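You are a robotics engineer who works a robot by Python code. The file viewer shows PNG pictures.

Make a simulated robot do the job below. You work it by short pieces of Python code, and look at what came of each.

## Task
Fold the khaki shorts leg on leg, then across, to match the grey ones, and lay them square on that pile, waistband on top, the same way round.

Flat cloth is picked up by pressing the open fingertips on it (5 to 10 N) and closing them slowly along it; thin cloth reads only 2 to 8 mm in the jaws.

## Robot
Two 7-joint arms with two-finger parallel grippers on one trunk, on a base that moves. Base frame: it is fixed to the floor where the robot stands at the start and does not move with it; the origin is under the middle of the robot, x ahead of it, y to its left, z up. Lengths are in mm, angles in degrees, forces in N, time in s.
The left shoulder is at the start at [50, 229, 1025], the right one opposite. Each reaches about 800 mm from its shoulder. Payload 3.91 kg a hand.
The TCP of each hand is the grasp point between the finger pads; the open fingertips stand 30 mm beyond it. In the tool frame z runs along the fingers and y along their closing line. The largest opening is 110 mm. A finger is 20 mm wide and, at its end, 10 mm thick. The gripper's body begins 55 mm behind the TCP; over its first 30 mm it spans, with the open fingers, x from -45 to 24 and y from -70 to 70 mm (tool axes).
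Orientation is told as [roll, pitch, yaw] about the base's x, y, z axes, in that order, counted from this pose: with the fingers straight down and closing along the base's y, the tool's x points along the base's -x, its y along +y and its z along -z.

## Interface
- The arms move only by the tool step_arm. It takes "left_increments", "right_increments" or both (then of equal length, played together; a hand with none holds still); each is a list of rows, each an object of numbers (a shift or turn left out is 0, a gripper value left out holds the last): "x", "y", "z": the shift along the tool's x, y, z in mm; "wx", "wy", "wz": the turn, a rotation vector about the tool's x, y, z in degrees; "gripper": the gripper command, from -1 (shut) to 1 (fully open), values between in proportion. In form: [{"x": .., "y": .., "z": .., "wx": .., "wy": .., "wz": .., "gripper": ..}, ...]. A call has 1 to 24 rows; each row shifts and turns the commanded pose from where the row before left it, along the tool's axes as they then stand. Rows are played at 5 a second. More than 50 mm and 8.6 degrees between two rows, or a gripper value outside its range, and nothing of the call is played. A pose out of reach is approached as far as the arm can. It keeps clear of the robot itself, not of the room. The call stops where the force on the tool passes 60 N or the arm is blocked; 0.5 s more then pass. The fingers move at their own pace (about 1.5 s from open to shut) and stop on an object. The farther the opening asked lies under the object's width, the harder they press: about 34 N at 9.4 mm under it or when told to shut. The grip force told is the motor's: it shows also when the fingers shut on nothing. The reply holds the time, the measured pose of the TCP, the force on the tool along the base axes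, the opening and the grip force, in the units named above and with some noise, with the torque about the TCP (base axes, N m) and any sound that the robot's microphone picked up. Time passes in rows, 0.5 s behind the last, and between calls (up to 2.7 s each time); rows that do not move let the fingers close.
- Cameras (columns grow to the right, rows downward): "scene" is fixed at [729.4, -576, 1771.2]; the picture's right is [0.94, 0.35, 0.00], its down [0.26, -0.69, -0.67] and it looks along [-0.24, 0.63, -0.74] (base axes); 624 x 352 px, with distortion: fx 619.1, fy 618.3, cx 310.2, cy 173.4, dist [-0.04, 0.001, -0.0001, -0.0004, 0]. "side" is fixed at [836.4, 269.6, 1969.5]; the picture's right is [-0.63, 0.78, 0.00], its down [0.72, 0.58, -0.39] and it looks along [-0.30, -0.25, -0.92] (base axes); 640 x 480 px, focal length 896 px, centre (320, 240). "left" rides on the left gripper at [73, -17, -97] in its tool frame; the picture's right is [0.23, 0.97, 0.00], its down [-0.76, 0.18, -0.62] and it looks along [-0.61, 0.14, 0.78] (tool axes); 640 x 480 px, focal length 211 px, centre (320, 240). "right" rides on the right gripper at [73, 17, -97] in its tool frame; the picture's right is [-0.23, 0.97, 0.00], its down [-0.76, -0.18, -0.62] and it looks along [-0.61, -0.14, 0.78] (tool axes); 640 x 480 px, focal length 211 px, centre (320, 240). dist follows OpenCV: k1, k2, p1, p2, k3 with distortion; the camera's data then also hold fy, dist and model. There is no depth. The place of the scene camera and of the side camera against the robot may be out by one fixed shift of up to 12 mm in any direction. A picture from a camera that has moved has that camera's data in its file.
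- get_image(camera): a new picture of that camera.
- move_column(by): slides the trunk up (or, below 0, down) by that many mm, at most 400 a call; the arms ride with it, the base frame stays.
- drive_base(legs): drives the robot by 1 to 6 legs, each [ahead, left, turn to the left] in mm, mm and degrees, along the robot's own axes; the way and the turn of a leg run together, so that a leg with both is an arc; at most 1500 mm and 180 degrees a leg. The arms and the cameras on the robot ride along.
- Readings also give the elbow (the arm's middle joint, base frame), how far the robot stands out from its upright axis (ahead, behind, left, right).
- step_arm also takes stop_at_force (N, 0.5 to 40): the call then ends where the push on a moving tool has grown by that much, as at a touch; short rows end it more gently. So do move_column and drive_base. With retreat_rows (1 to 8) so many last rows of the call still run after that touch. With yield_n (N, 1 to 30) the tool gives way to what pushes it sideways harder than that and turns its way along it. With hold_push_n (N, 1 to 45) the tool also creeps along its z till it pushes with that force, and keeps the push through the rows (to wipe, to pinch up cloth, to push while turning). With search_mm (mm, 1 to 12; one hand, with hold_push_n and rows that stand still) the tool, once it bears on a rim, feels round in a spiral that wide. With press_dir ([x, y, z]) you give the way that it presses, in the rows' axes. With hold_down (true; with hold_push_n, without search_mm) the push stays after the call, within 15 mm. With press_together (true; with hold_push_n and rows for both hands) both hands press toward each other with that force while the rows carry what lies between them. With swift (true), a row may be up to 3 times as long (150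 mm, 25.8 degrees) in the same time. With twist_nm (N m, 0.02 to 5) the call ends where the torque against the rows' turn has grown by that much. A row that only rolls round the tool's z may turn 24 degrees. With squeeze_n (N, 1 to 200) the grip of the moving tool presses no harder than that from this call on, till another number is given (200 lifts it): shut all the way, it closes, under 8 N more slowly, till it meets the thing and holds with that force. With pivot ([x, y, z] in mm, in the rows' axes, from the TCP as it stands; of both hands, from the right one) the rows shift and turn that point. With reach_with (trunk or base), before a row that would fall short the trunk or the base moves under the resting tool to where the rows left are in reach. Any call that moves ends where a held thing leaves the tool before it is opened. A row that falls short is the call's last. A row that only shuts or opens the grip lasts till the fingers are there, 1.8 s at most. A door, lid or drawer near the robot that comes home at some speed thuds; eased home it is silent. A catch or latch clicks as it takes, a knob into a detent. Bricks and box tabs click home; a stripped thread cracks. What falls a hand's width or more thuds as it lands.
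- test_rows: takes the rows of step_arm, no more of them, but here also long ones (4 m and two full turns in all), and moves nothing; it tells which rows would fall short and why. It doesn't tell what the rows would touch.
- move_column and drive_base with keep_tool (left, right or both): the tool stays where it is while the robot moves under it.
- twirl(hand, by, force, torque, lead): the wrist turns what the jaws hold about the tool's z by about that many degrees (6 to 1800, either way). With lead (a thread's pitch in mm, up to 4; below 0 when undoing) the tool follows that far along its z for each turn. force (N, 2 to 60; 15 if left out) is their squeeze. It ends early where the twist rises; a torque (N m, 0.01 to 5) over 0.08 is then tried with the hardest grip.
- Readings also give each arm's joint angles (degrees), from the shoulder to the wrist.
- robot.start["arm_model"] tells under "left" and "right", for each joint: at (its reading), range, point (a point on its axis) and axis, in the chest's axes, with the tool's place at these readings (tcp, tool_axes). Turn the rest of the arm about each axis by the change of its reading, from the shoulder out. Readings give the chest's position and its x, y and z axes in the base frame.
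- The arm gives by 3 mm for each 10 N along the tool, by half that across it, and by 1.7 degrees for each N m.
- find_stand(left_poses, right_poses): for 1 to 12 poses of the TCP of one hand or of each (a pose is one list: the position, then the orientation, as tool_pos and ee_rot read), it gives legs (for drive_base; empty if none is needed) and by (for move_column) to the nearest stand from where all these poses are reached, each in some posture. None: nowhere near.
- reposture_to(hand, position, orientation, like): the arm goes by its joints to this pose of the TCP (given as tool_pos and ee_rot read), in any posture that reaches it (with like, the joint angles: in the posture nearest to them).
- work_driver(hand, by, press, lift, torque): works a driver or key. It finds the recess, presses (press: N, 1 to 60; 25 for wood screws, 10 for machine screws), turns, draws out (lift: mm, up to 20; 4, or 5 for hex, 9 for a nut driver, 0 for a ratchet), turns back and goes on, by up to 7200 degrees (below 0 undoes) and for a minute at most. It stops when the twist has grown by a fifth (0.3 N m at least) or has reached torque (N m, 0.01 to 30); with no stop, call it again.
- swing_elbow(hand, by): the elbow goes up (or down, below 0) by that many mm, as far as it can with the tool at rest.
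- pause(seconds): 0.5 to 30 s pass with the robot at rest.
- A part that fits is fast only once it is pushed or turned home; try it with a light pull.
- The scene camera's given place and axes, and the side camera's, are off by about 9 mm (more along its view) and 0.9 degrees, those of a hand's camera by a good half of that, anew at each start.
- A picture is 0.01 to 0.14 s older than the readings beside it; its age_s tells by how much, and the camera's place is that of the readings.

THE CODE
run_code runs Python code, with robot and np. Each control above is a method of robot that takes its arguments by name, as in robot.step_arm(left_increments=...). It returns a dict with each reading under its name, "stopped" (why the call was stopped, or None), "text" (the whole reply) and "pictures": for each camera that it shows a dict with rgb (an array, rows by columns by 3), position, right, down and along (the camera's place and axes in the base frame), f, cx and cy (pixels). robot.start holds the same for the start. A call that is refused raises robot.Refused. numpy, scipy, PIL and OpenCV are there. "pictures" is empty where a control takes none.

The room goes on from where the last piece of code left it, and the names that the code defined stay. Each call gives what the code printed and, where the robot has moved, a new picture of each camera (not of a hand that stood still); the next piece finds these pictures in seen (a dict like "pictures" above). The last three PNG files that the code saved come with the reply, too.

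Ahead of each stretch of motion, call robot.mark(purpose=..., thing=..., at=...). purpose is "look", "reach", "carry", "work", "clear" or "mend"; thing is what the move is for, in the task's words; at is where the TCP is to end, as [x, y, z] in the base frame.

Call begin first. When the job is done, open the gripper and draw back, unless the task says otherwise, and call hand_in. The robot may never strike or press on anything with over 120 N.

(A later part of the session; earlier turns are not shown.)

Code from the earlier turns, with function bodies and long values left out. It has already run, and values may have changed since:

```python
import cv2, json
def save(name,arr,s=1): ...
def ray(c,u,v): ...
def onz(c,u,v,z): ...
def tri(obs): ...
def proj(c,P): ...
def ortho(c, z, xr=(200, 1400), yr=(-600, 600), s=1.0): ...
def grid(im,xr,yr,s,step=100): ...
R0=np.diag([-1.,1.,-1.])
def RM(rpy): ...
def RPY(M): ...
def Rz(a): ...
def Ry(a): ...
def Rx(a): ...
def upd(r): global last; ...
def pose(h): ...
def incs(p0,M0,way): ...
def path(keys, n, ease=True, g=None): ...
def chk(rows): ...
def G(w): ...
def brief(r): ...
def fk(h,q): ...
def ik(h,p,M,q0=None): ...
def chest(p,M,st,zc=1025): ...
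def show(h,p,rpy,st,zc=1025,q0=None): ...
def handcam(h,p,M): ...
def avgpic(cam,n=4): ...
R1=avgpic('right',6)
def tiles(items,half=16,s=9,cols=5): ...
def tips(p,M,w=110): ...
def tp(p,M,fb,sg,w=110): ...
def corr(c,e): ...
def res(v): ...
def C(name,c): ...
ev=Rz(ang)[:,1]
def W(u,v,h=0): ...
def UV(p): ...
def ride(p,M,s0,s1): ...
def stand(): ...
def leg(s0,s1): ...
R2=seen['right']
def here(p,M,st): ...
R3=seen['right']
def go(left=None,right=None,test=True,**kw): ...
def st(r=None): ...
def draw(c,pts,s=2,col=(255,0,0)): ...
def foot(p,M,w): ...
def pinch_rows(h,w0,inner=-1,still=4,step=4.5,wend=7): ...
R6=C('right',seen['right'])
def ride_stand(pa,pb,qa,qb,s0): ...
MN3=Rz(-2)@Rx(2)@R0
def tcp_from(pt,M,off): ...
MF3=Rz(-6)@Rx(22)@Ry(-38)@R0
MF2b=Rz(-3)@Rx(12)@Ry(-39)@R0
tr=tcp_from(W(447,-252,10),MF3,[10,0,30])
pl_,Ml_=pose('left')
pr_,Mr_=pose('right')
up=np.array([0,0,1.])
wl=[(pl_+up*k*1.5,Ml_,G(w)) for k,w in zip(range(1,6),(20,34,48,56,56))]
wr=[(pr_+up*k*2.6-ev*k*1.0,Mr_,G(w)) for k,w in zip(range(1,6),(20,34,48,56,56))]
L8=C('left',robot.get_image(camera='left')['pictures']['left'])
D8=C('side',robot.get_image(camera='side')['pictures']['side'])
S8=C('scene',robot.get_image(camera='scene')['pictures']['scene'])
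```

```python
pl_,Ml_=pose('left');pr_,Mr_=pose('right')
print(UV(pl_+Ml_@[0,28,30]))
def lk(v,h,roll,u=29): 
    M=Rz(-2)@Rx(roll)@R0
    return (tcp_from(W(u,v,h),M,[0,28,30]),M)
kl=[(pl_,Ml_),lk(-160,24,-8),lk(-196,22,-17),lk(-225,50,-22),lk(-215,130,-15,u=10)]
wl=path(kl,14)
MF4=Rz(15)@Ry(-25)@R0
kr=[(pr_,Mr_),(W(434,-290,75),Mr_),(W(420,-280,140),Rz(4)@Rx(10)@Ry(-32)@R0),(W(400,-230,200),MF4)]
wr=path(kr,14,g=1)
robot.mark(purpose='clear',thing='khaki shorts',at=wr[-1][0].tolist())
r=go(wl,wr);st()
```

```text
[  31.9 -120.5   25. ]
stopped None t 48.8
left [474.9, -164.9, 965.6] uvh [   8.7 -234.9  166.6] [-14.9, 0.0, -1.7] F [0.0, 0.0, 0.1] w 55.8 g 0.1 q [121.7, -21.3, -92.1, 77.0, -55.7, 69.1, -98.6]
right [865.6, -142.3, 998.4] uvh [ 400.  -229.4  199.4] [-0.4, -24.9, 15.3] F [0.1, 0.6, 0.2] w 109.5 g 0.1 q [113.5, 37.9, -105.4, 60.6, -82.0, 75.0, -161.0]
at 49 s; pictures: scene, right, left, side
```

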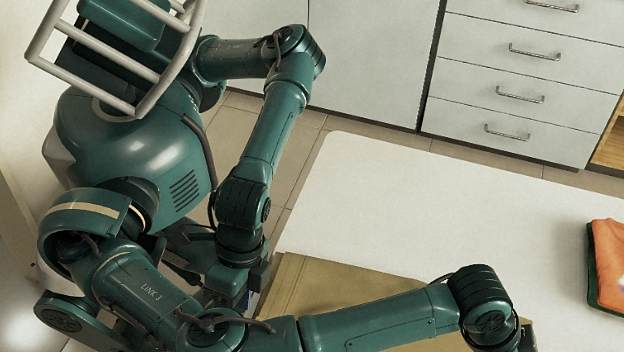

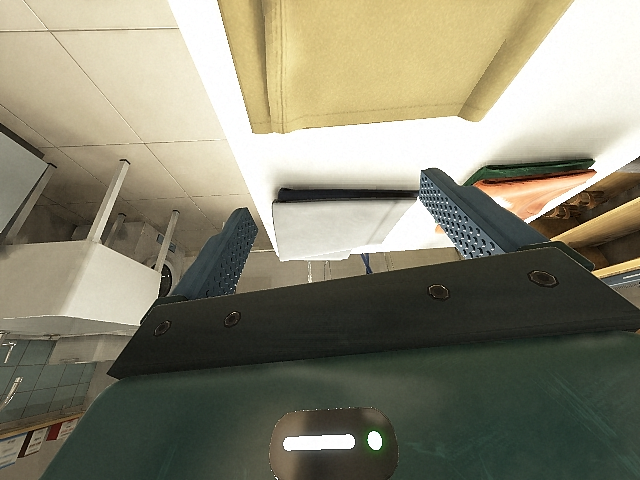

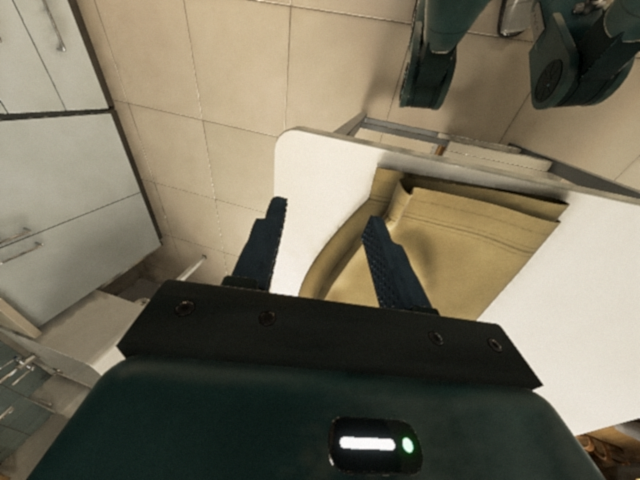

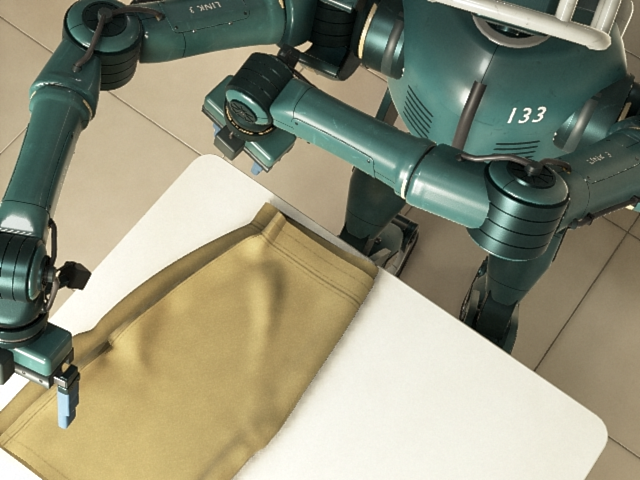

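```python
L9=C('left',avgpic('left',3));D9=C('side',avgpic('side',3));R9=C('right',avgpic('right',3))
save('c1.png',L9['rgb'][140:320,280:590],4)
save('c2.png',R9['rgb'][0:150,200:580],4)
xr=(400,1000);yr=(-300,150);s=1.2
ims=[grid(ortho(c,808,xr,yr,s),xr,yr,s) for c in (D9,R9,L9)]
save('o1.png',np.hstack(ims))
```

```text
at 49 s; pictures: c1.png, c2.png, o1.png
```

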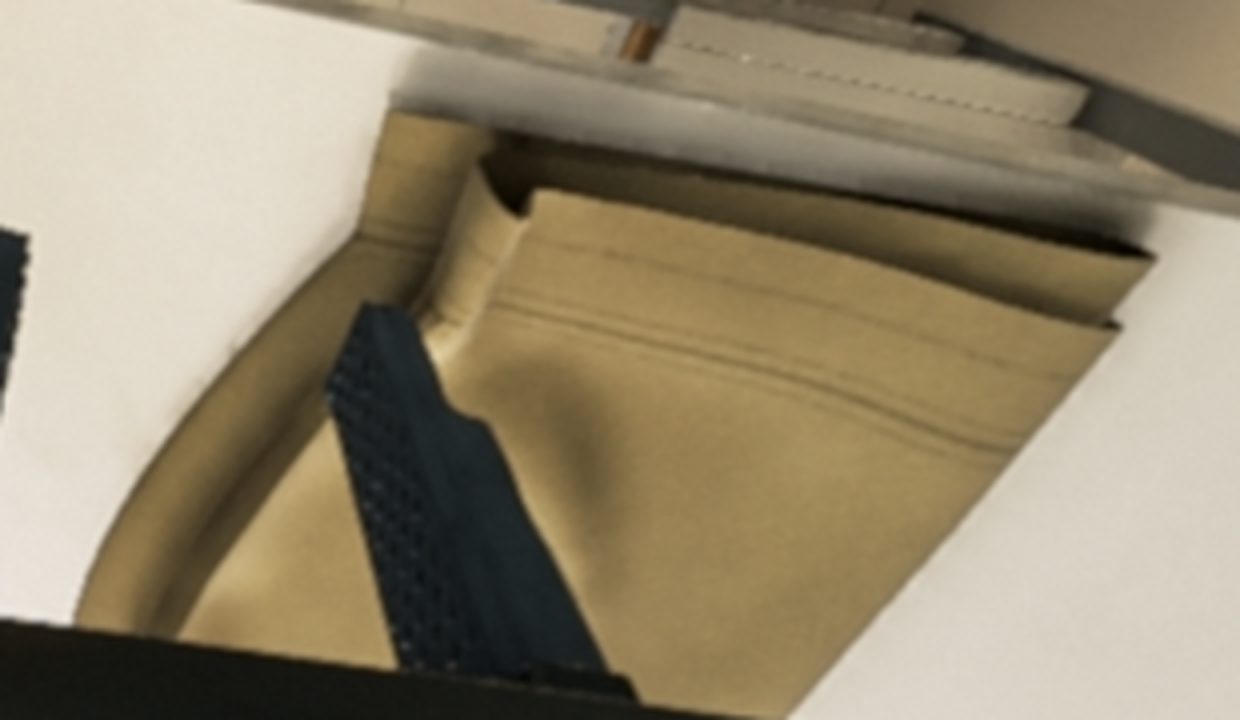

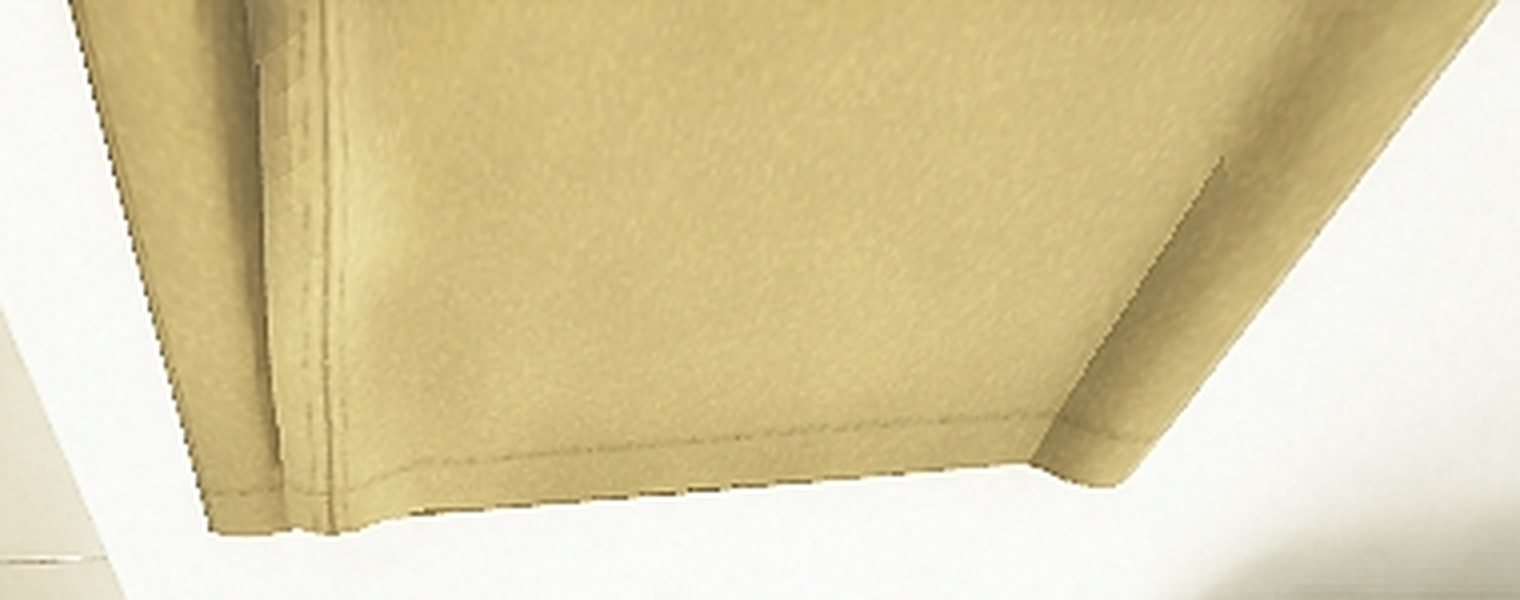

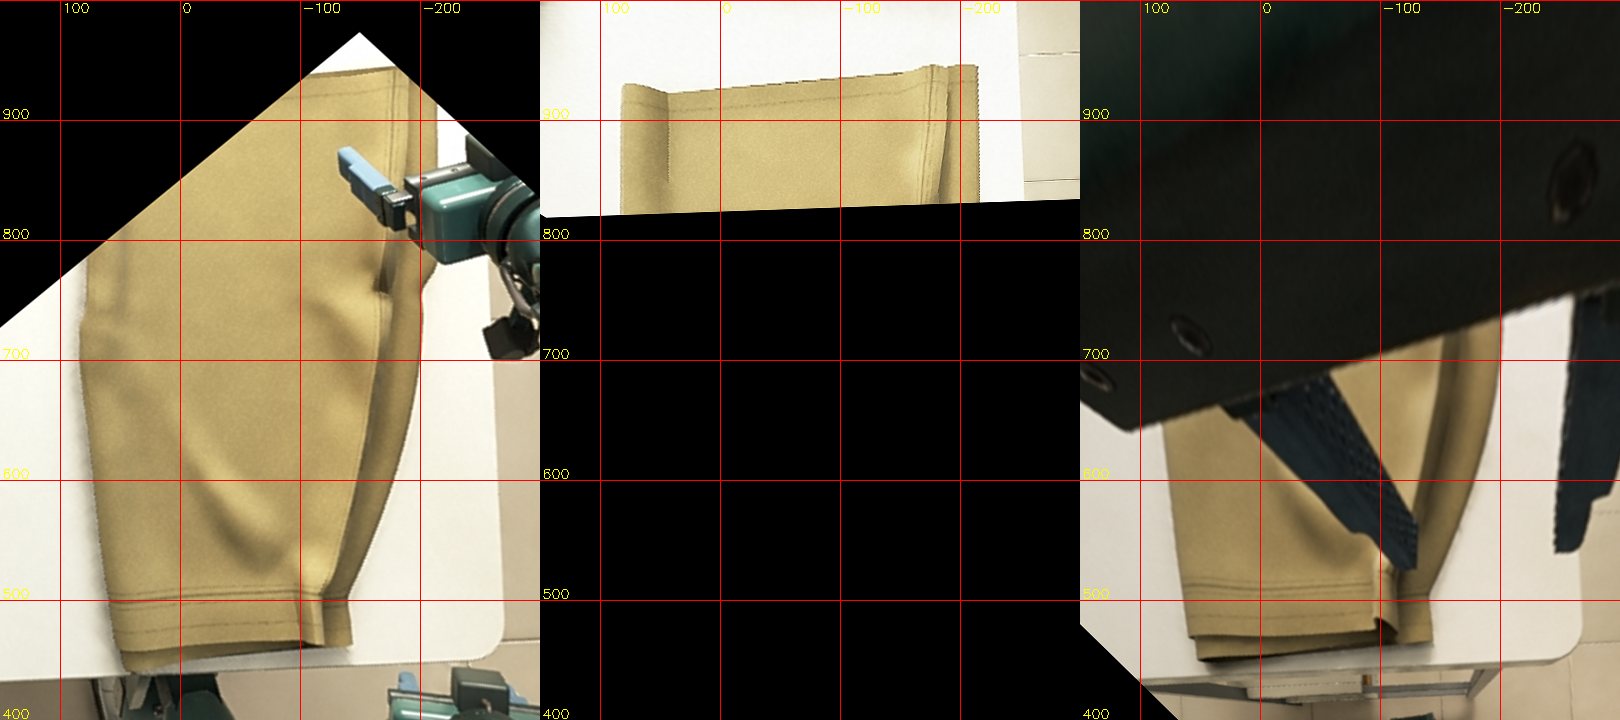

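```python
def zoom(c,u0,v0,w,h,s,step=10):
    a=cv2.resize(c['rgb'][v0:v0+h,u0:u0+w],None,fx=s,fy=s,interpolation=cv2.INTER_CUBIC)
    for u in range((u0//step+1)*step,u0+w,step):
        x=int((u-u0+.5)*s);cv2.line(a,(x,0),(x,8),(255,0,0),1);cv2.putText(a,str(u),(x-12,20),0,.38,(255,0,0),1)
    for v in range((v0//step+1)*step,v0+h,step):
        y=int((v-v0+.5)*s);cv2.line(a,(0,y),(8,y),(255,0,0),1);cv2.putText(a,str(v),(10,y+4),0,.38,(255,0,0),1)
    return a
save('c1.png',zoom(D9,220,190,180,130,7))
save('c2.png',zoom(D9,0,300,160,180,6))
save('c3.png',zoom(L9,350,155,110,90,10))
```

```text
at 49 s; pictures: c1.png, c2.png, c3.png
```

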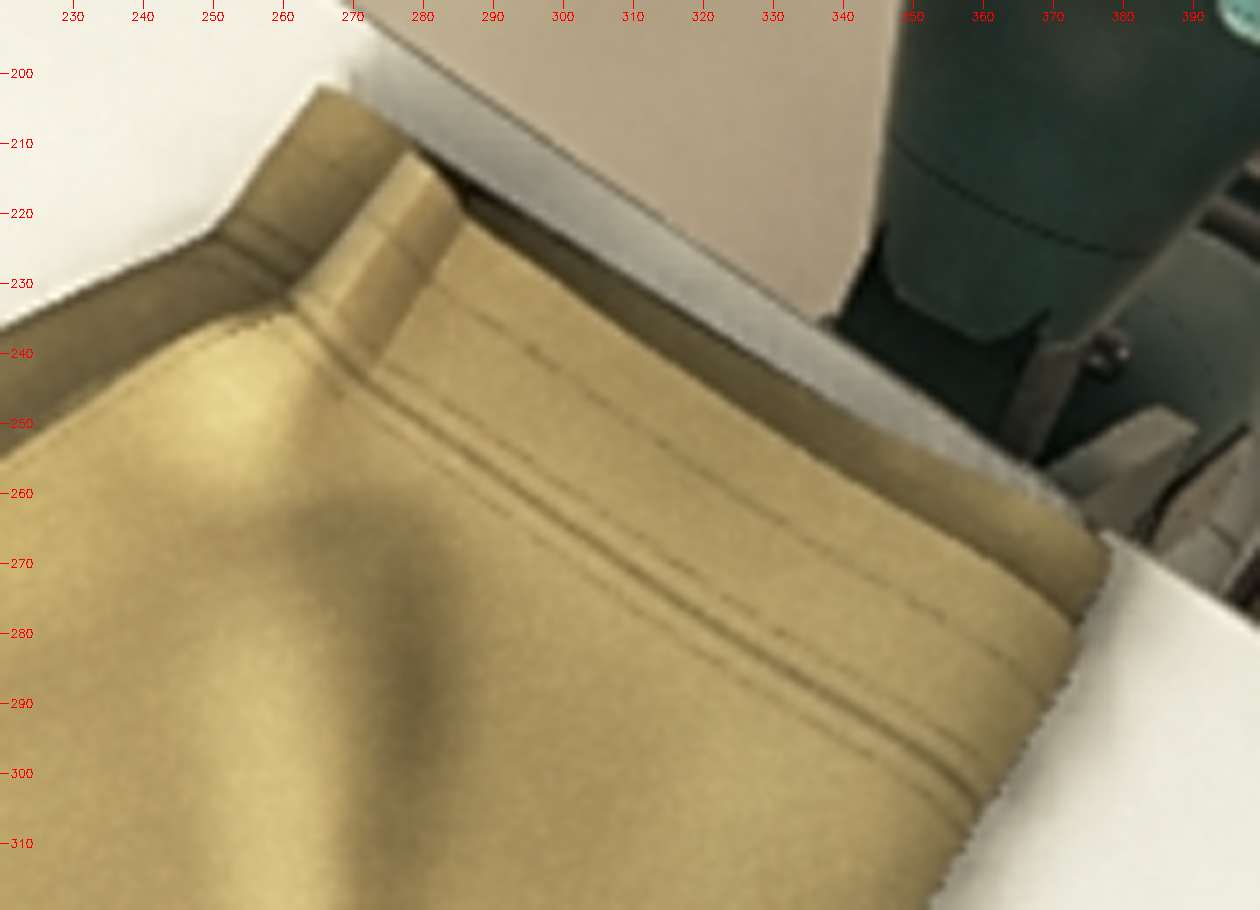

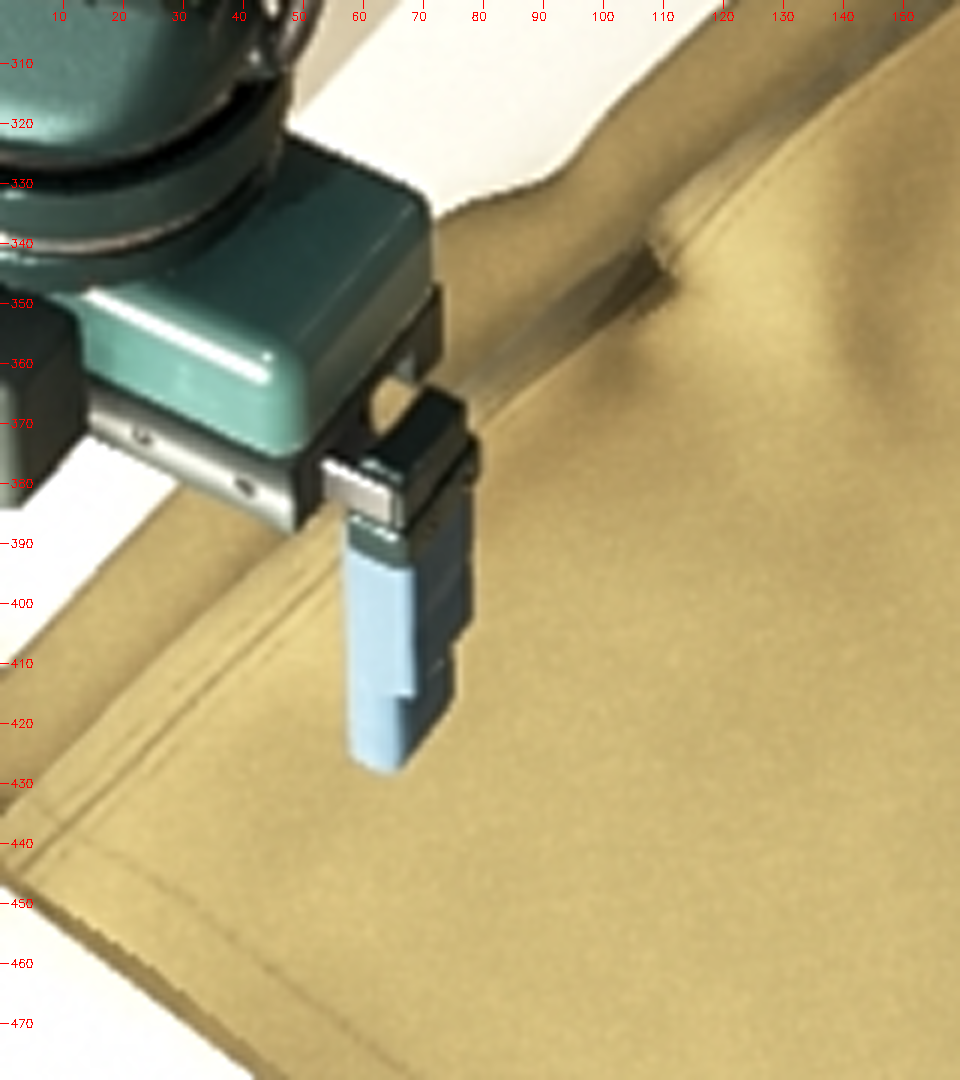

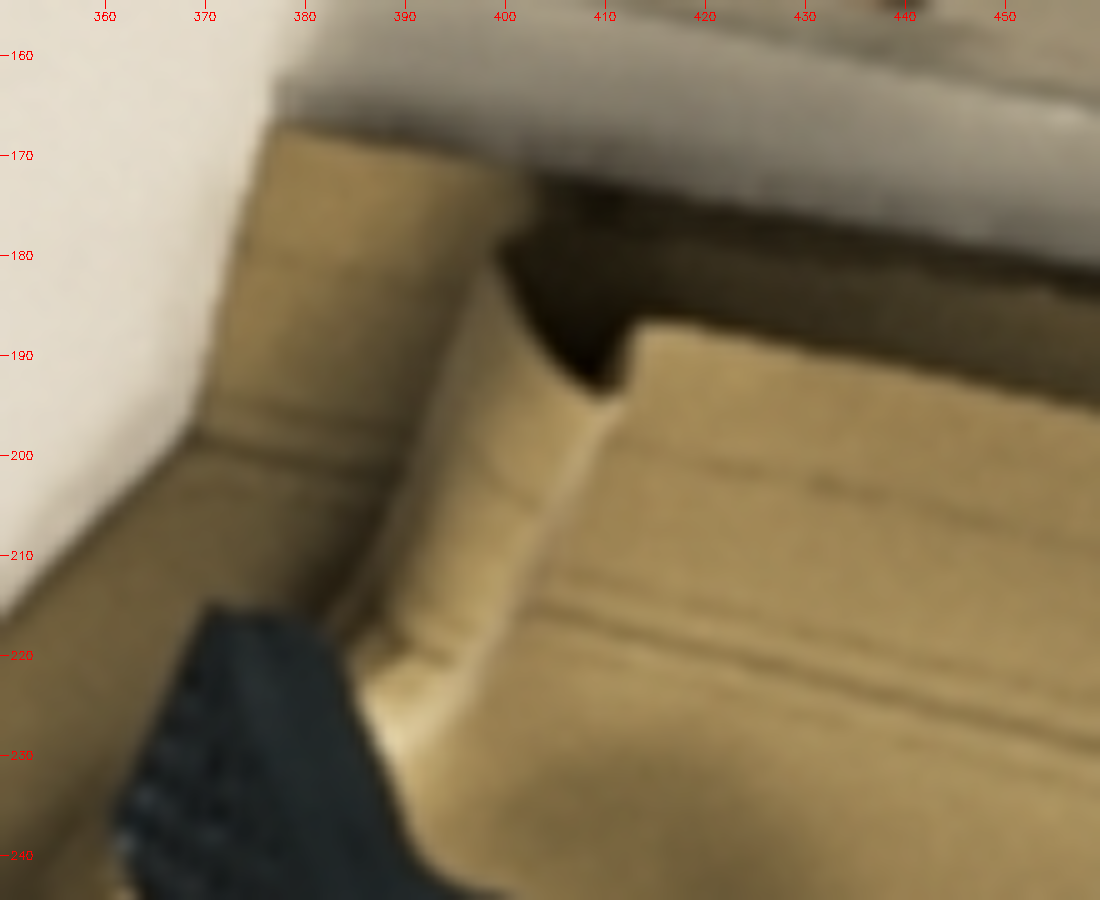

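```python
def T(*o):
    p,e=tri(list(o));return UV(p),e
print('bottom WR',T((D9,265.7,202),(L9,376.7,167)),'WR2',T((D9,250.5,222.5),(L9,369,198)))
print('ridge top',T((D9,278.5,211),(L9,409.5,194)),'ridge seam',T((D9,261,232),(L9,395,221.5)),'valley',T((D9,286.5,220),(L9,413,186.5)))
print('crease inner',T((D9,378,268),(L9,568.5,204.5)),'outer',T((D9,373,280),(L9,560,221.5)))
print('hem seam',T((D9,2,445),(R9,283,133)),'stitch',T((D9,10,438),(R9,282,122.5)))
for z in(805,815,825): print(z,UV(onz(D9,110,345,z)),UV(onz(D9,160,305,z)),UV(onz(D9,200,270,z)))
```

```text
bottom WR (array([  -0.3, -212.3,   11.9]), [1.1, 1.1]) WR2 (array([  37.9, -209.8,   11.5]), [1.1, 1.1])
ridge top (array([  10.2, -176.3,   45.6]), [0.9, 0.9]) ridge seam (array([  47.5, -177.6,   39. ]), [1.4, 1.4]) valley (array([   8. , -168.5,   21.4]), [1.7, 1.7])
crease inner (array([-10.3, -23.1,  18.6]), [2.4, 2.4]) outer (array([  7.9, -18. ,  19.4]), [1.8, 1.8])
hem seam (array([ 474.1, -266.3,   16. ]), [0.3, 0.3]) stitch (array([ 461.8, -265.6,   13.8]), [0.1, 0.1])
805 [ 291.3 -249.1    6. ] [ 207.6 -232.5    6. ] [ 134.9 -221.7    6. ]
815 [ 292.2 -245.4   16. ] [ 209.2 -228.9   16. ] [ 137.1 -218.2   16. ]
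825 [ 293.1 -241.6   26. ] [ 210.8 -225.3   26. ] [ 139.3 -214.6   26. ]
at 49 s; pictures: none, as the robot has not moved
```

```python
def ray_plane(c,uv,c2,a,b):
    o2,d1=ray(c2,*a);_,d2=ray(c2,*b);n=np.cross(d1,d2)
    o,d=ray(c,*uv);return o+d*((o2-o)@n)/(d@n)
for uv in[(281,2),(281,40),(281.5,80),(282,120)]: print('seam',UV(ray_plane(R9,uv,D9,(2,445),(57,394))))
for uv in[(263,5),(265,40),(267,80),(270,120)]: print('edge',UV(onz(R9,*uv,807)))
for uv in[(218,2),(236,70),(252,132)]: print('bottom edge',UV(onz(R9,*uv,803)))
print('inner',UV(onz(R9,480,121,815)),UV(onz(R9,457,115,806)),UV(onz(R9,370,125,806)))
```

```text
seam [ 361.5 -251.6   21.1]
seam [ 384.3 -255.1   19. ]
seam [ 415.3 -259.2   17.5]
seam [ 457.6 -264.9   15.5]
edge [ 366.4 -266.7    8. ]
edge [ 388.  -269.8    8. ]
edge [ 419.4 -274.6    8. ]
edge [ 461.8 -279.9    8. ]
bottom edge [ 365.4 -302.2    4. ]
bottom edge [ 411.7 -303.6    4. ]
bottom edge [ 479.3 -306.2    4. ]
inner [469.4 -14.8  16. ] [466.1 -43.8   7. ] [ 474.6 -154.7    7. ]
at 49 s; pictures: none, as the robot has not moved
```

```python
pr_,Mr_=pose('right')
MP=Rz(-5)@Rx(4)@Ry(-20)@R0
wP=46
def tP(h,u=425,v=-263): return tcp_from(W(u,v,h),MP,[10,0,30])
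wr=path([(pr_,Mr_),(tP(50),MP),(tP(22),MP)],7,g=G(wP))
robot.mark(purpose='mend',thing='line up the upper leg of the khaki shorts',at=tP(6).tolist())
r=go(right=wr);st()
R10=C('right',r['pictures']['right'])
save('c1.png',draw(R10,foot(tP(7),MP,wP)+foot(*pose('right'),wP),3)[200:900,600:1400])
```

```text
stopped None t 50.6
left [475.2, -164.9, 965.5] uvh [   9.  -234.9  166.5] [-15.0, 0.0, -1.7] F [0.2, -0.1, 0.2] w 55.8 g 0.0 q [121.7, -21.3, -92.2, 77.0, -55.7, 69.0, -98.7]
right [891.4, -176.1, 852.6] uvh [ 424.3 -264.3   53.6] [4.8, -20.0, -6.4] F [-0.1, 0.5, 0.3] w 46.2 g 0.0 q [99.8, 36.7, -110.6, 53.4, -82.3, 63.9, -145.6]
Traceback (most recent call last):
  File "code37", line 9, in <module>
    R10=C('right',r['pictures']['right'])
                  ~~~~~~~~~~~~~^^^^^^^^^
KeyError: 'right'
at 51 s; pictures: scene, right, side
```

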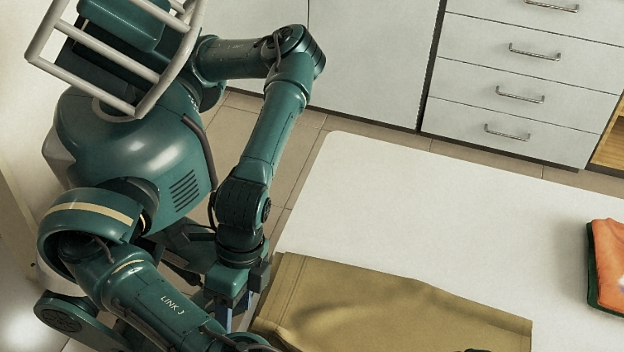

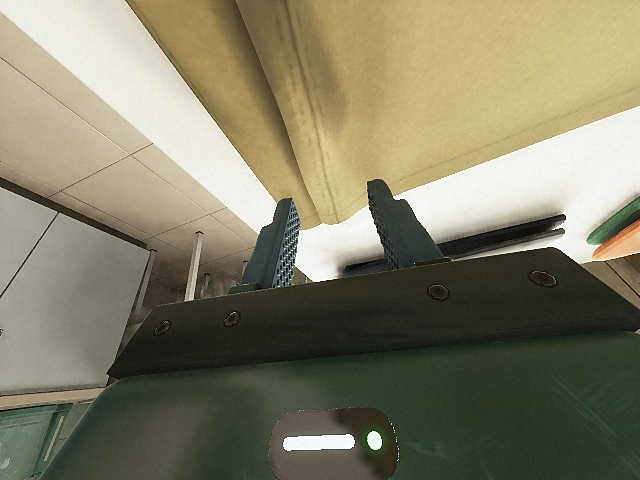

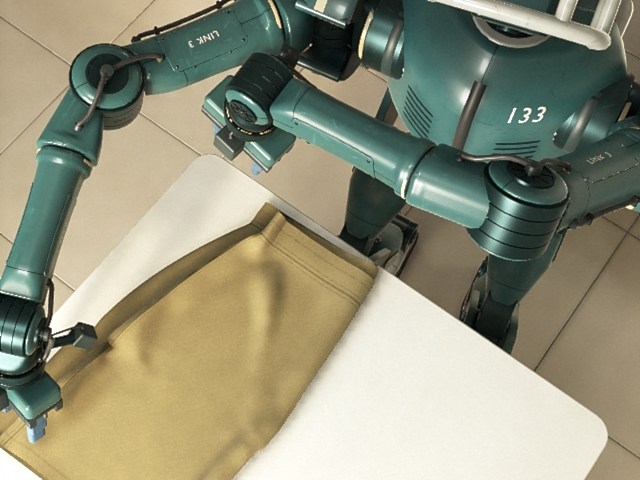

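```python
robot.mark(purpose='mend',thing='line up the upper leg of the khaki shorts',at=tP(4).tolist())
wr=[(tP(h),MP) for h in(14,10,7,5,3,1.5,0,-1.5)]
r=go(right=wr,stop_at_force=2.0);st()
R10=C('right',robot.get_image(camera='right')['pictures']['right'])
print([UV(f[0]) for f in foot(*pose('right'),wP)])
save('c1.png',draw(R10,foot(*pose('right'),wP),4)[400:1100,900:1800])
```

```text
stopped stopped in row 8 (right hand): the force on the tool changed by as much as was asked; the commanded pose now lies on the row's line, as far along as the tool got t 52.8
left [475.0, -164.9, 965.4] uvh [   8.8 -234.9  166.4] [-15.0, 0.0, -1.7] F [0.0, -0.2, 0.1] w 55.8 g 0.0 q [121.7, -21.3, -92.2, 77.0, -55.7, 69.0, -98.7]
right [890.9, -177.3, 833.0] uvh [ 423.7 -265.4   34. ] [4.0, -19.8, -6.6] F [0.3, 0.3, 0.9] w 46.2 g 0.0 q [98.0, 36.3, -111.0, 53.1, -83.2, 62.5, -144.7]
[array([ 421.7, -286.2,    0.9]), array([ 427.9, -240.7,    4. ])]
at 53 s; pictures: scene, right, side, c1.png
```

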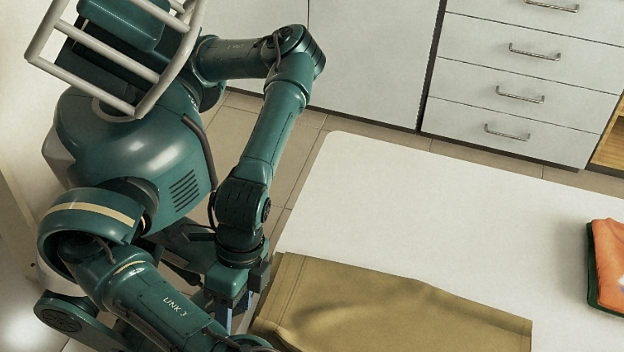

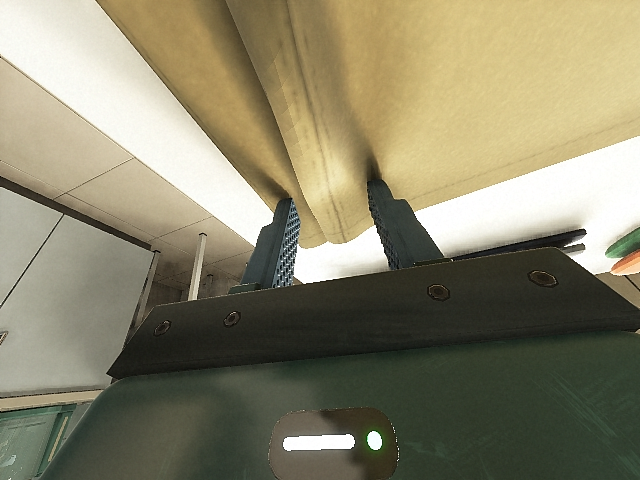

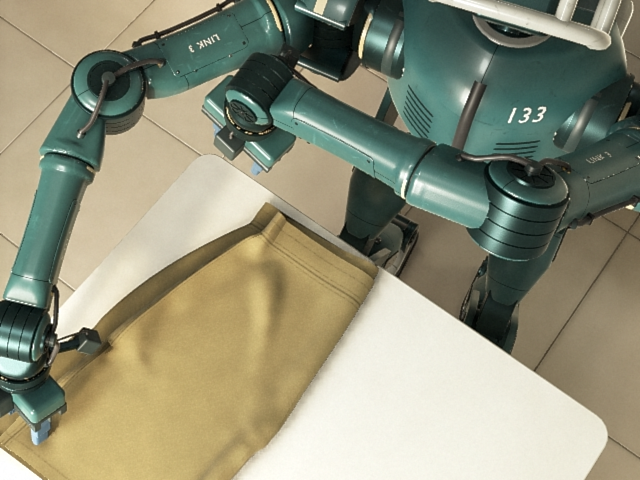

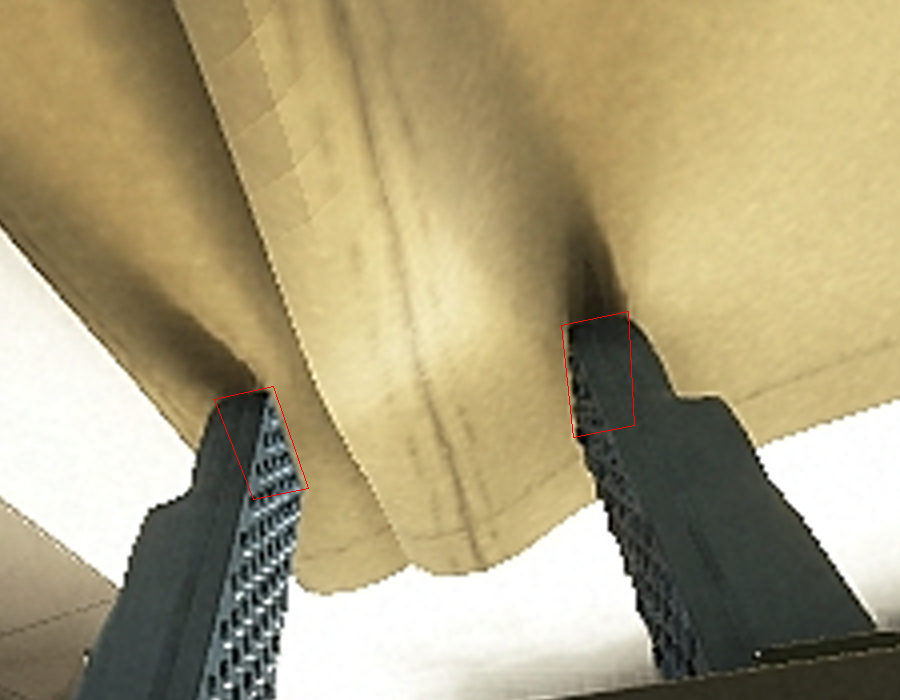

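```python
p,M=pose('right');d=M[:,1].copy();d[2]=0;d/=np.linalg.norm(d)
way=[]
for w in(41,36,31,26,21,16):
    way.append((p-0.85*d*(wP-w)/2+up*1.5*(wP-w)/40,M,G(w)))
pe=p-0.85*d*(wP-6)/2+up*1.5
way+=[(pe,M,-1),(pe,M,-1),(pe,M,-1),(pe+up*3,M,-1),(pe+up*7-ev*3,M,-1),(pe+up*10-ev*6,M,-1)]
robot.mark(purpose='mend',thing='line up the upper leg of the khaki shorts',at=way[-1][0].tolist())
r=go(right=way,test=False);st()
R11=C('right',robot.get_image(camera='right')['pictures']['right']);S11=C('scene',robot.get_image(camera='scene')['pictures']['scene'])
save('c1.png',R11['rgb'][0:280,120:640],3)
save('c2.png',S11['rgb'][230:352,220:550],4)
```

```text
stopped None t 55.7
left [475.1, -164.8, 965.5] uvh [   8.9 -234.8  166.5] [-15.0, 0.0, -1.7] F [0.0, -0.1, 0.0] w 55.8 g 0.0 q [121.7, -21.3, -92.2, 77.0, -55.7, 69.0, -98.7]
right [889.6, -199.4, 844.4] uvh [ 421.5 -287.5   45.4] [4.3, -19.8, -6.6] F [-0.2, 0.9, -0.2] w 2.4 g 34.1 q [99.0, 39.1, -110.3, 53.8, -82.9, 63.5, -147.1]
at 56 s; pictures: scene, right, side, c1.png, c2.png
```

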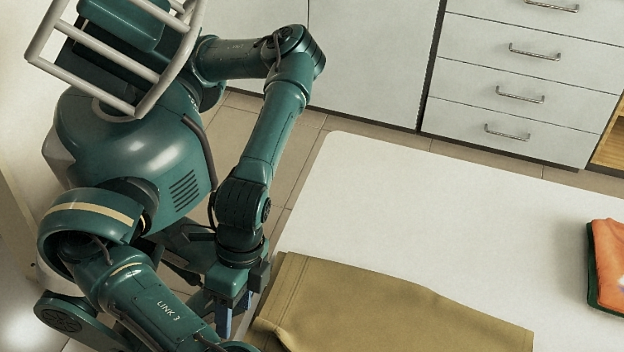

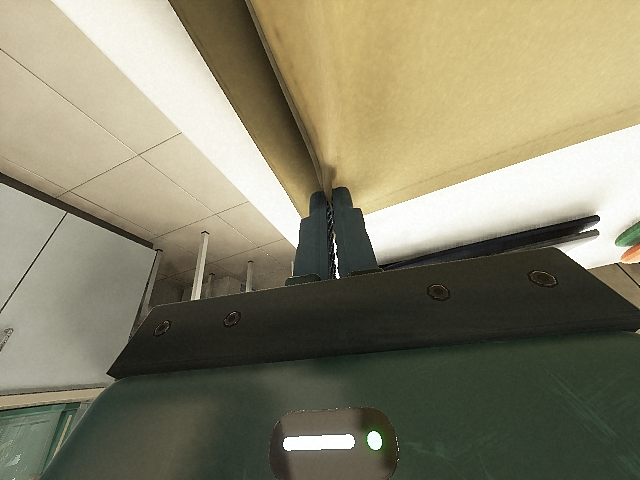

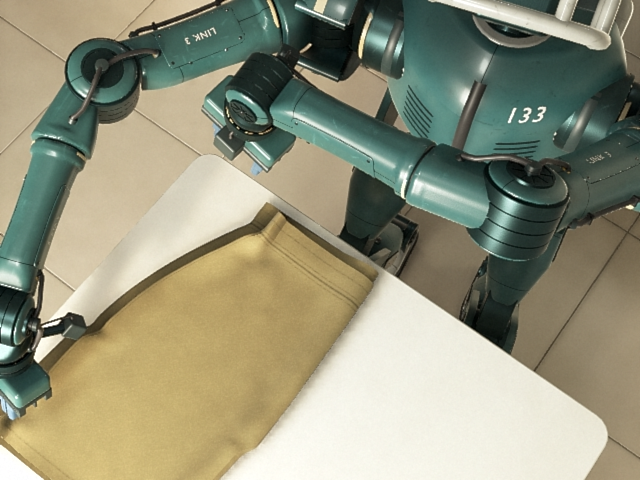

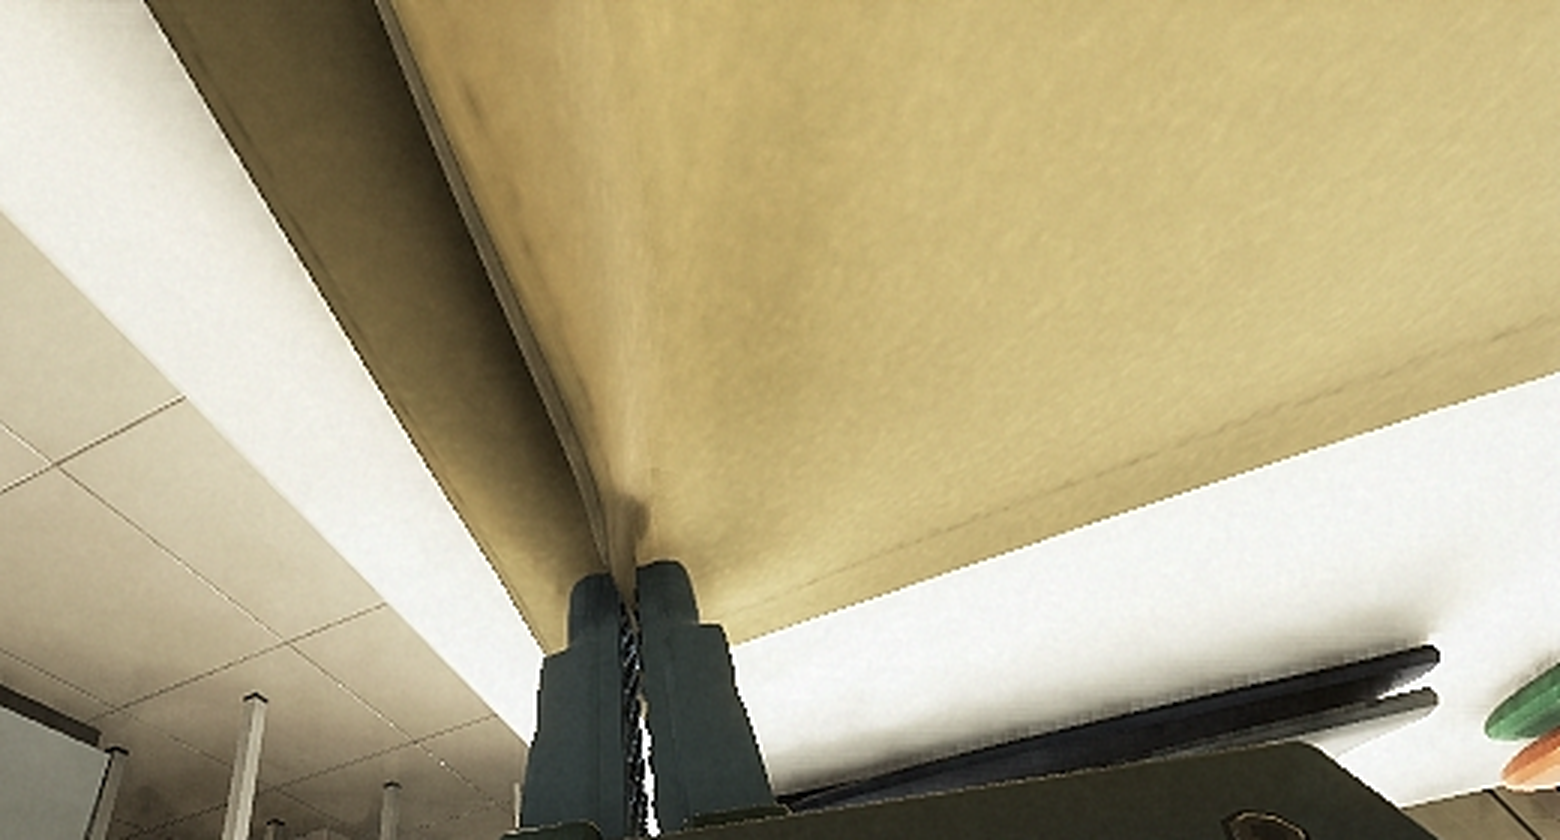

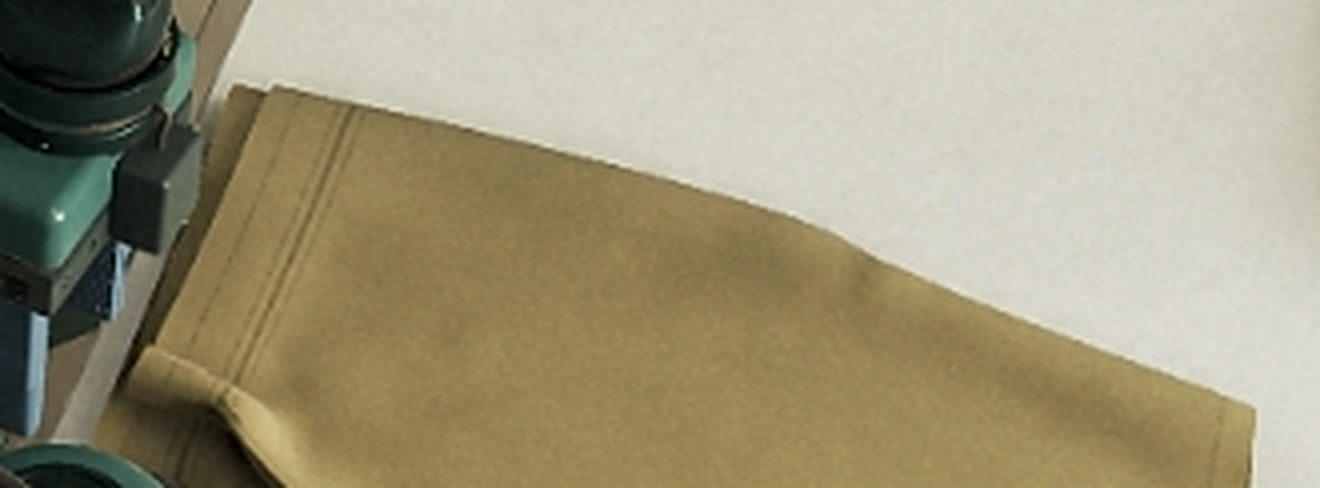

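```python
for z in(806,812): print('inner hem',UV(onz(S11,533.7,332,z)),'crotch',UV(onz(S11,427,287.5,z)))
for uv in[(168,0),(240,120),(299,215)]: print('bottom edge',UV(onz(R11,*uv,803)))
D11=C('side',seen['side'])
xr=(400,1000);yr=(-300,150);s=1.4
save('o1.png',np.hstack([grid(ortho(c,808,xr,yr,s),xr,yr,s) for c in (D11,S11)]))
```

```text
inner hem [468.7 -31.6   7. ] crotch [273.7  -2.4   7. ]
inner hem [467.4 -35.4  13. ] crotch [273.6  -6.4  13. ]
bottom edge [ 330.9 -307.9    4. ]
bottom edge [ 370.5 -311.2    4. ]
bottom edge [ 447.6 -316.1    4. ]
at 56 s; pictures: o1.png
```

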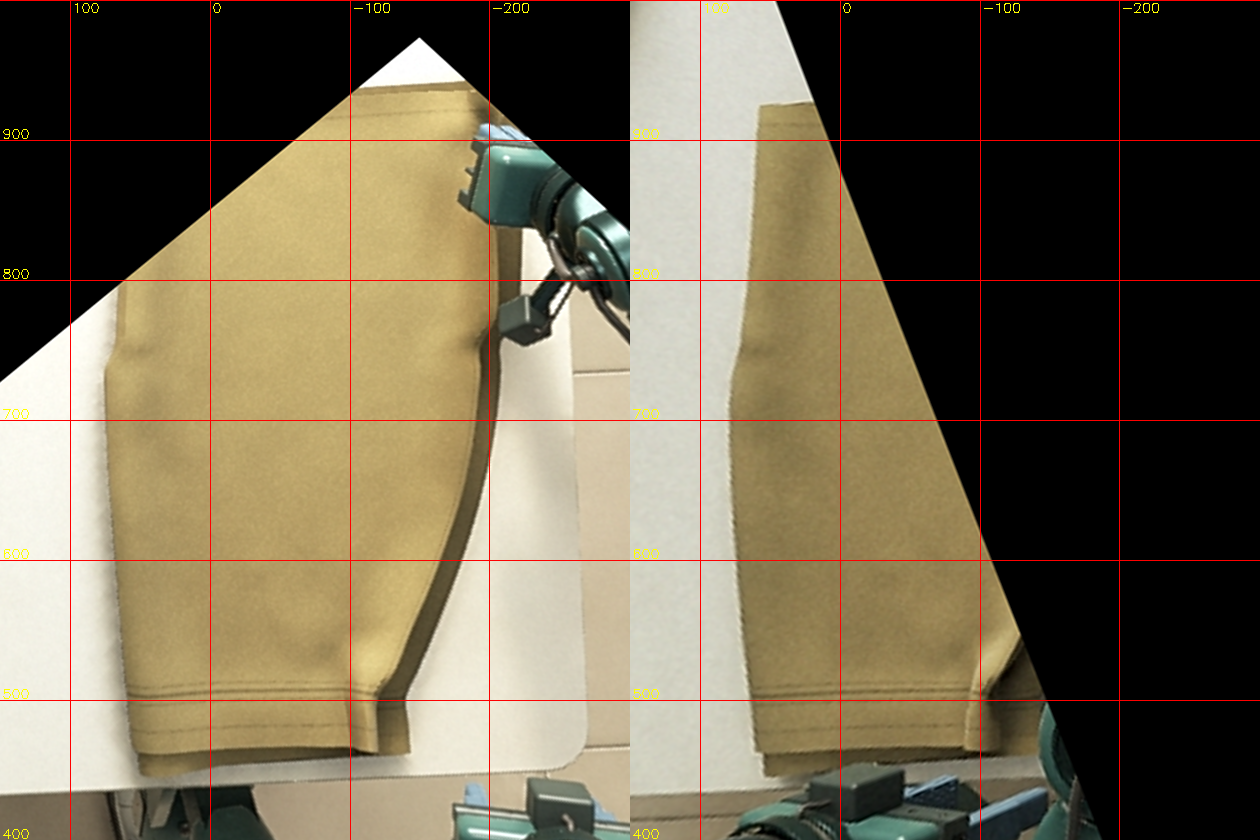

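```python
p,M=pose('right');print(UV(p+M@[10,0,30]))
MQ=Rz(-5)@Rx(24)@Ry(-20)@R0
q=tcp_from(W(430,-298,11),MQ,[10,0,30])
way=path([(p,M),(q,MQ)],5,g=-1)
way+=[(q+up*3,MQ,G(18)),(q+up*7-ev*3,MQ,G(34)),(q+up*14-ev*10,MQ,G(46))]
way+=path([(q+up*14-ev*10,MQ),(q+up*50-ev*30,MQ),(W(400,-300,160),Rz(10)@Rx(5)@Ry(-20)@R0)],7,g=G(64))
robot.mark(purpose='mend',thing='line up the upper leg of the khaki shorts',at=way[-1][0].tolist())
r=go(right=way);st()
R12=C('right',avgpic('right',2));D12=C('side',avgpic('side',2))
save('o1.png',np.hstack([grid(ortho(c,808,xr,yr,s),xr,yr,s) for c in (D12,R12)]))
```

```text
[ 422.5 -285.4   13.9]
stopped None t 59.4
left [475.1, -164.9, 965.4] uvh [   8.9 -234.9  166.4] [-15.0, 0.0, -1.7] F [0.2, 0.0, 0.0] w 55.8 g 0.1 q [121.7, -21.3, -92.2, 77.0, -55.7, 69.0, -98.7]
right [868.6, -212.5, 958.9] uvh [ 399.9 -299.6  159.9] [5.0, -20.0, 8.0] F [0.4, 0.5, 0.3] w 64.3 g 0.1 q [109.3, 43.7, -104.8, 55.7, -78.2, 76.1, -165.6]
at 59 s; pictures: scene, right, side, o1.png
```

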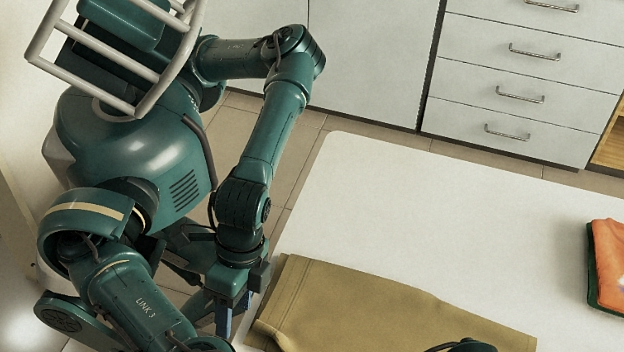

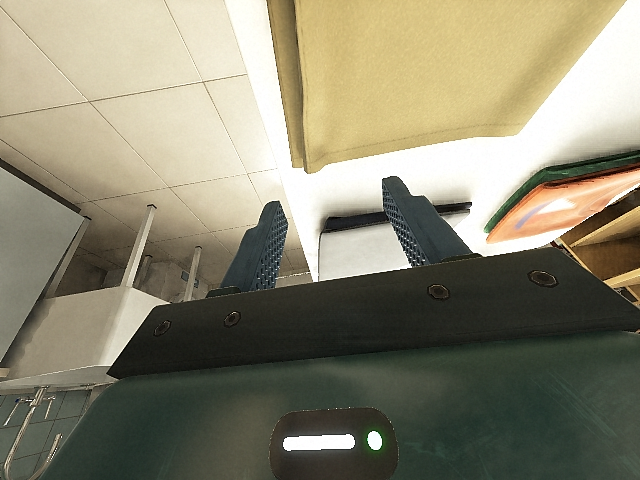

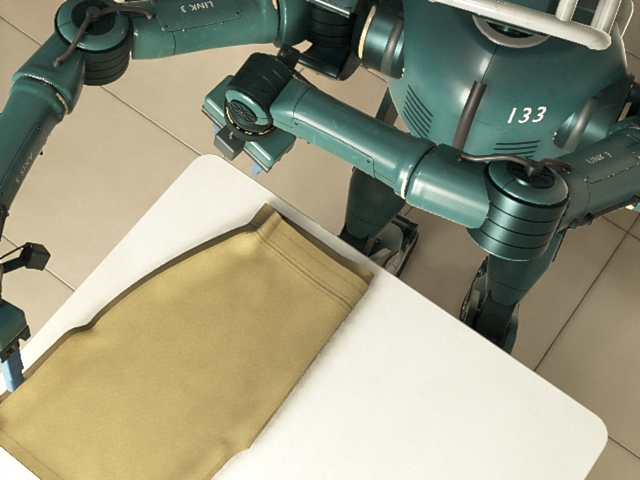

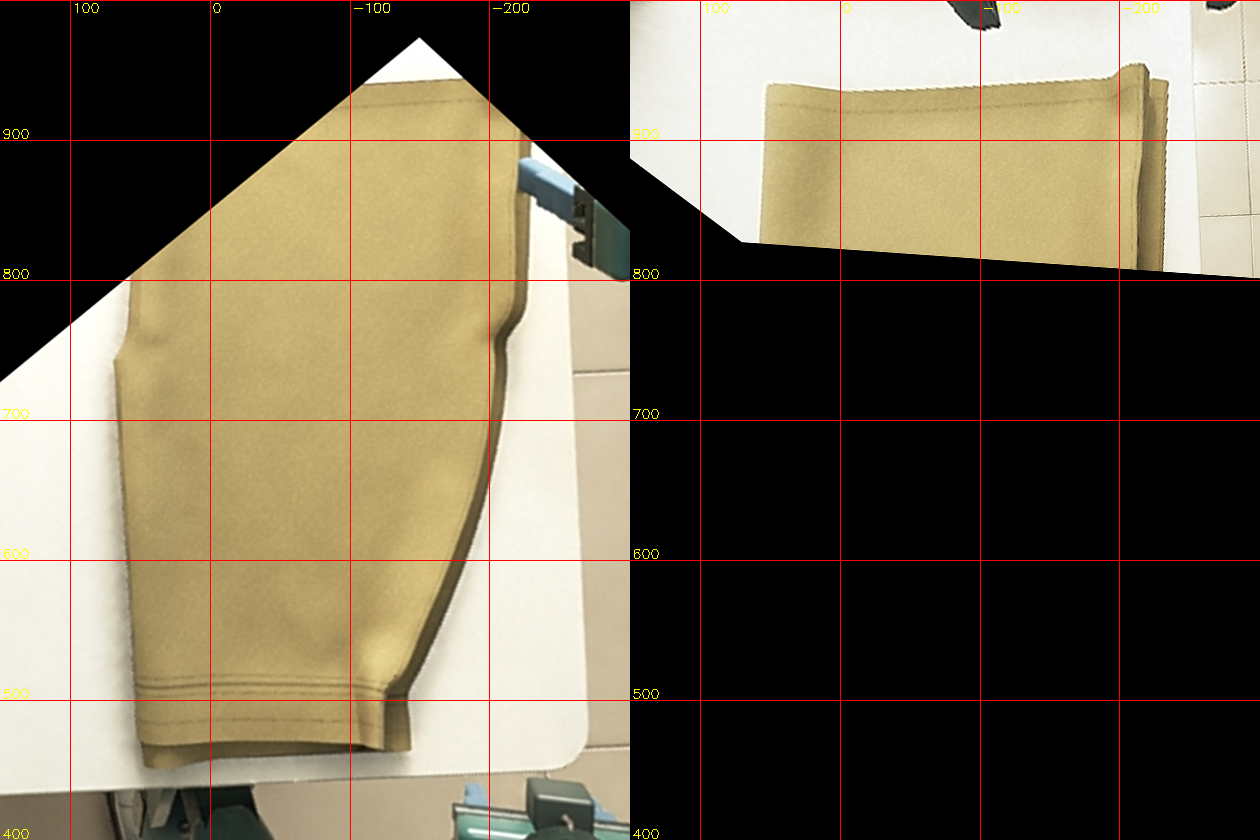

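```python
R2c,R3c,R1c=C('right',R2),C('right',R3),C('right',R1)
def enh(c,lo=100,k=1.65):
    d=dict(c);d['rgb']=np.clip((c['rgb'].astype(float)-lo)*k,0,255).astype(np.uint8);return d
save('c1.png',np.vstack([zoom(R2c,0,65,230,130,6),zoom(R3c,0,70,230,130,6)]))
save('c2.png',np.vstack([zoom(R6,20,160,230,100,6),zoom(R9,240,175,230,100,6)]))
save('c3.png',zoom(R1c,305,100,140,105,9))
```

```text
at 59 s; pictures: c1.png, c2.png, c3.png
```

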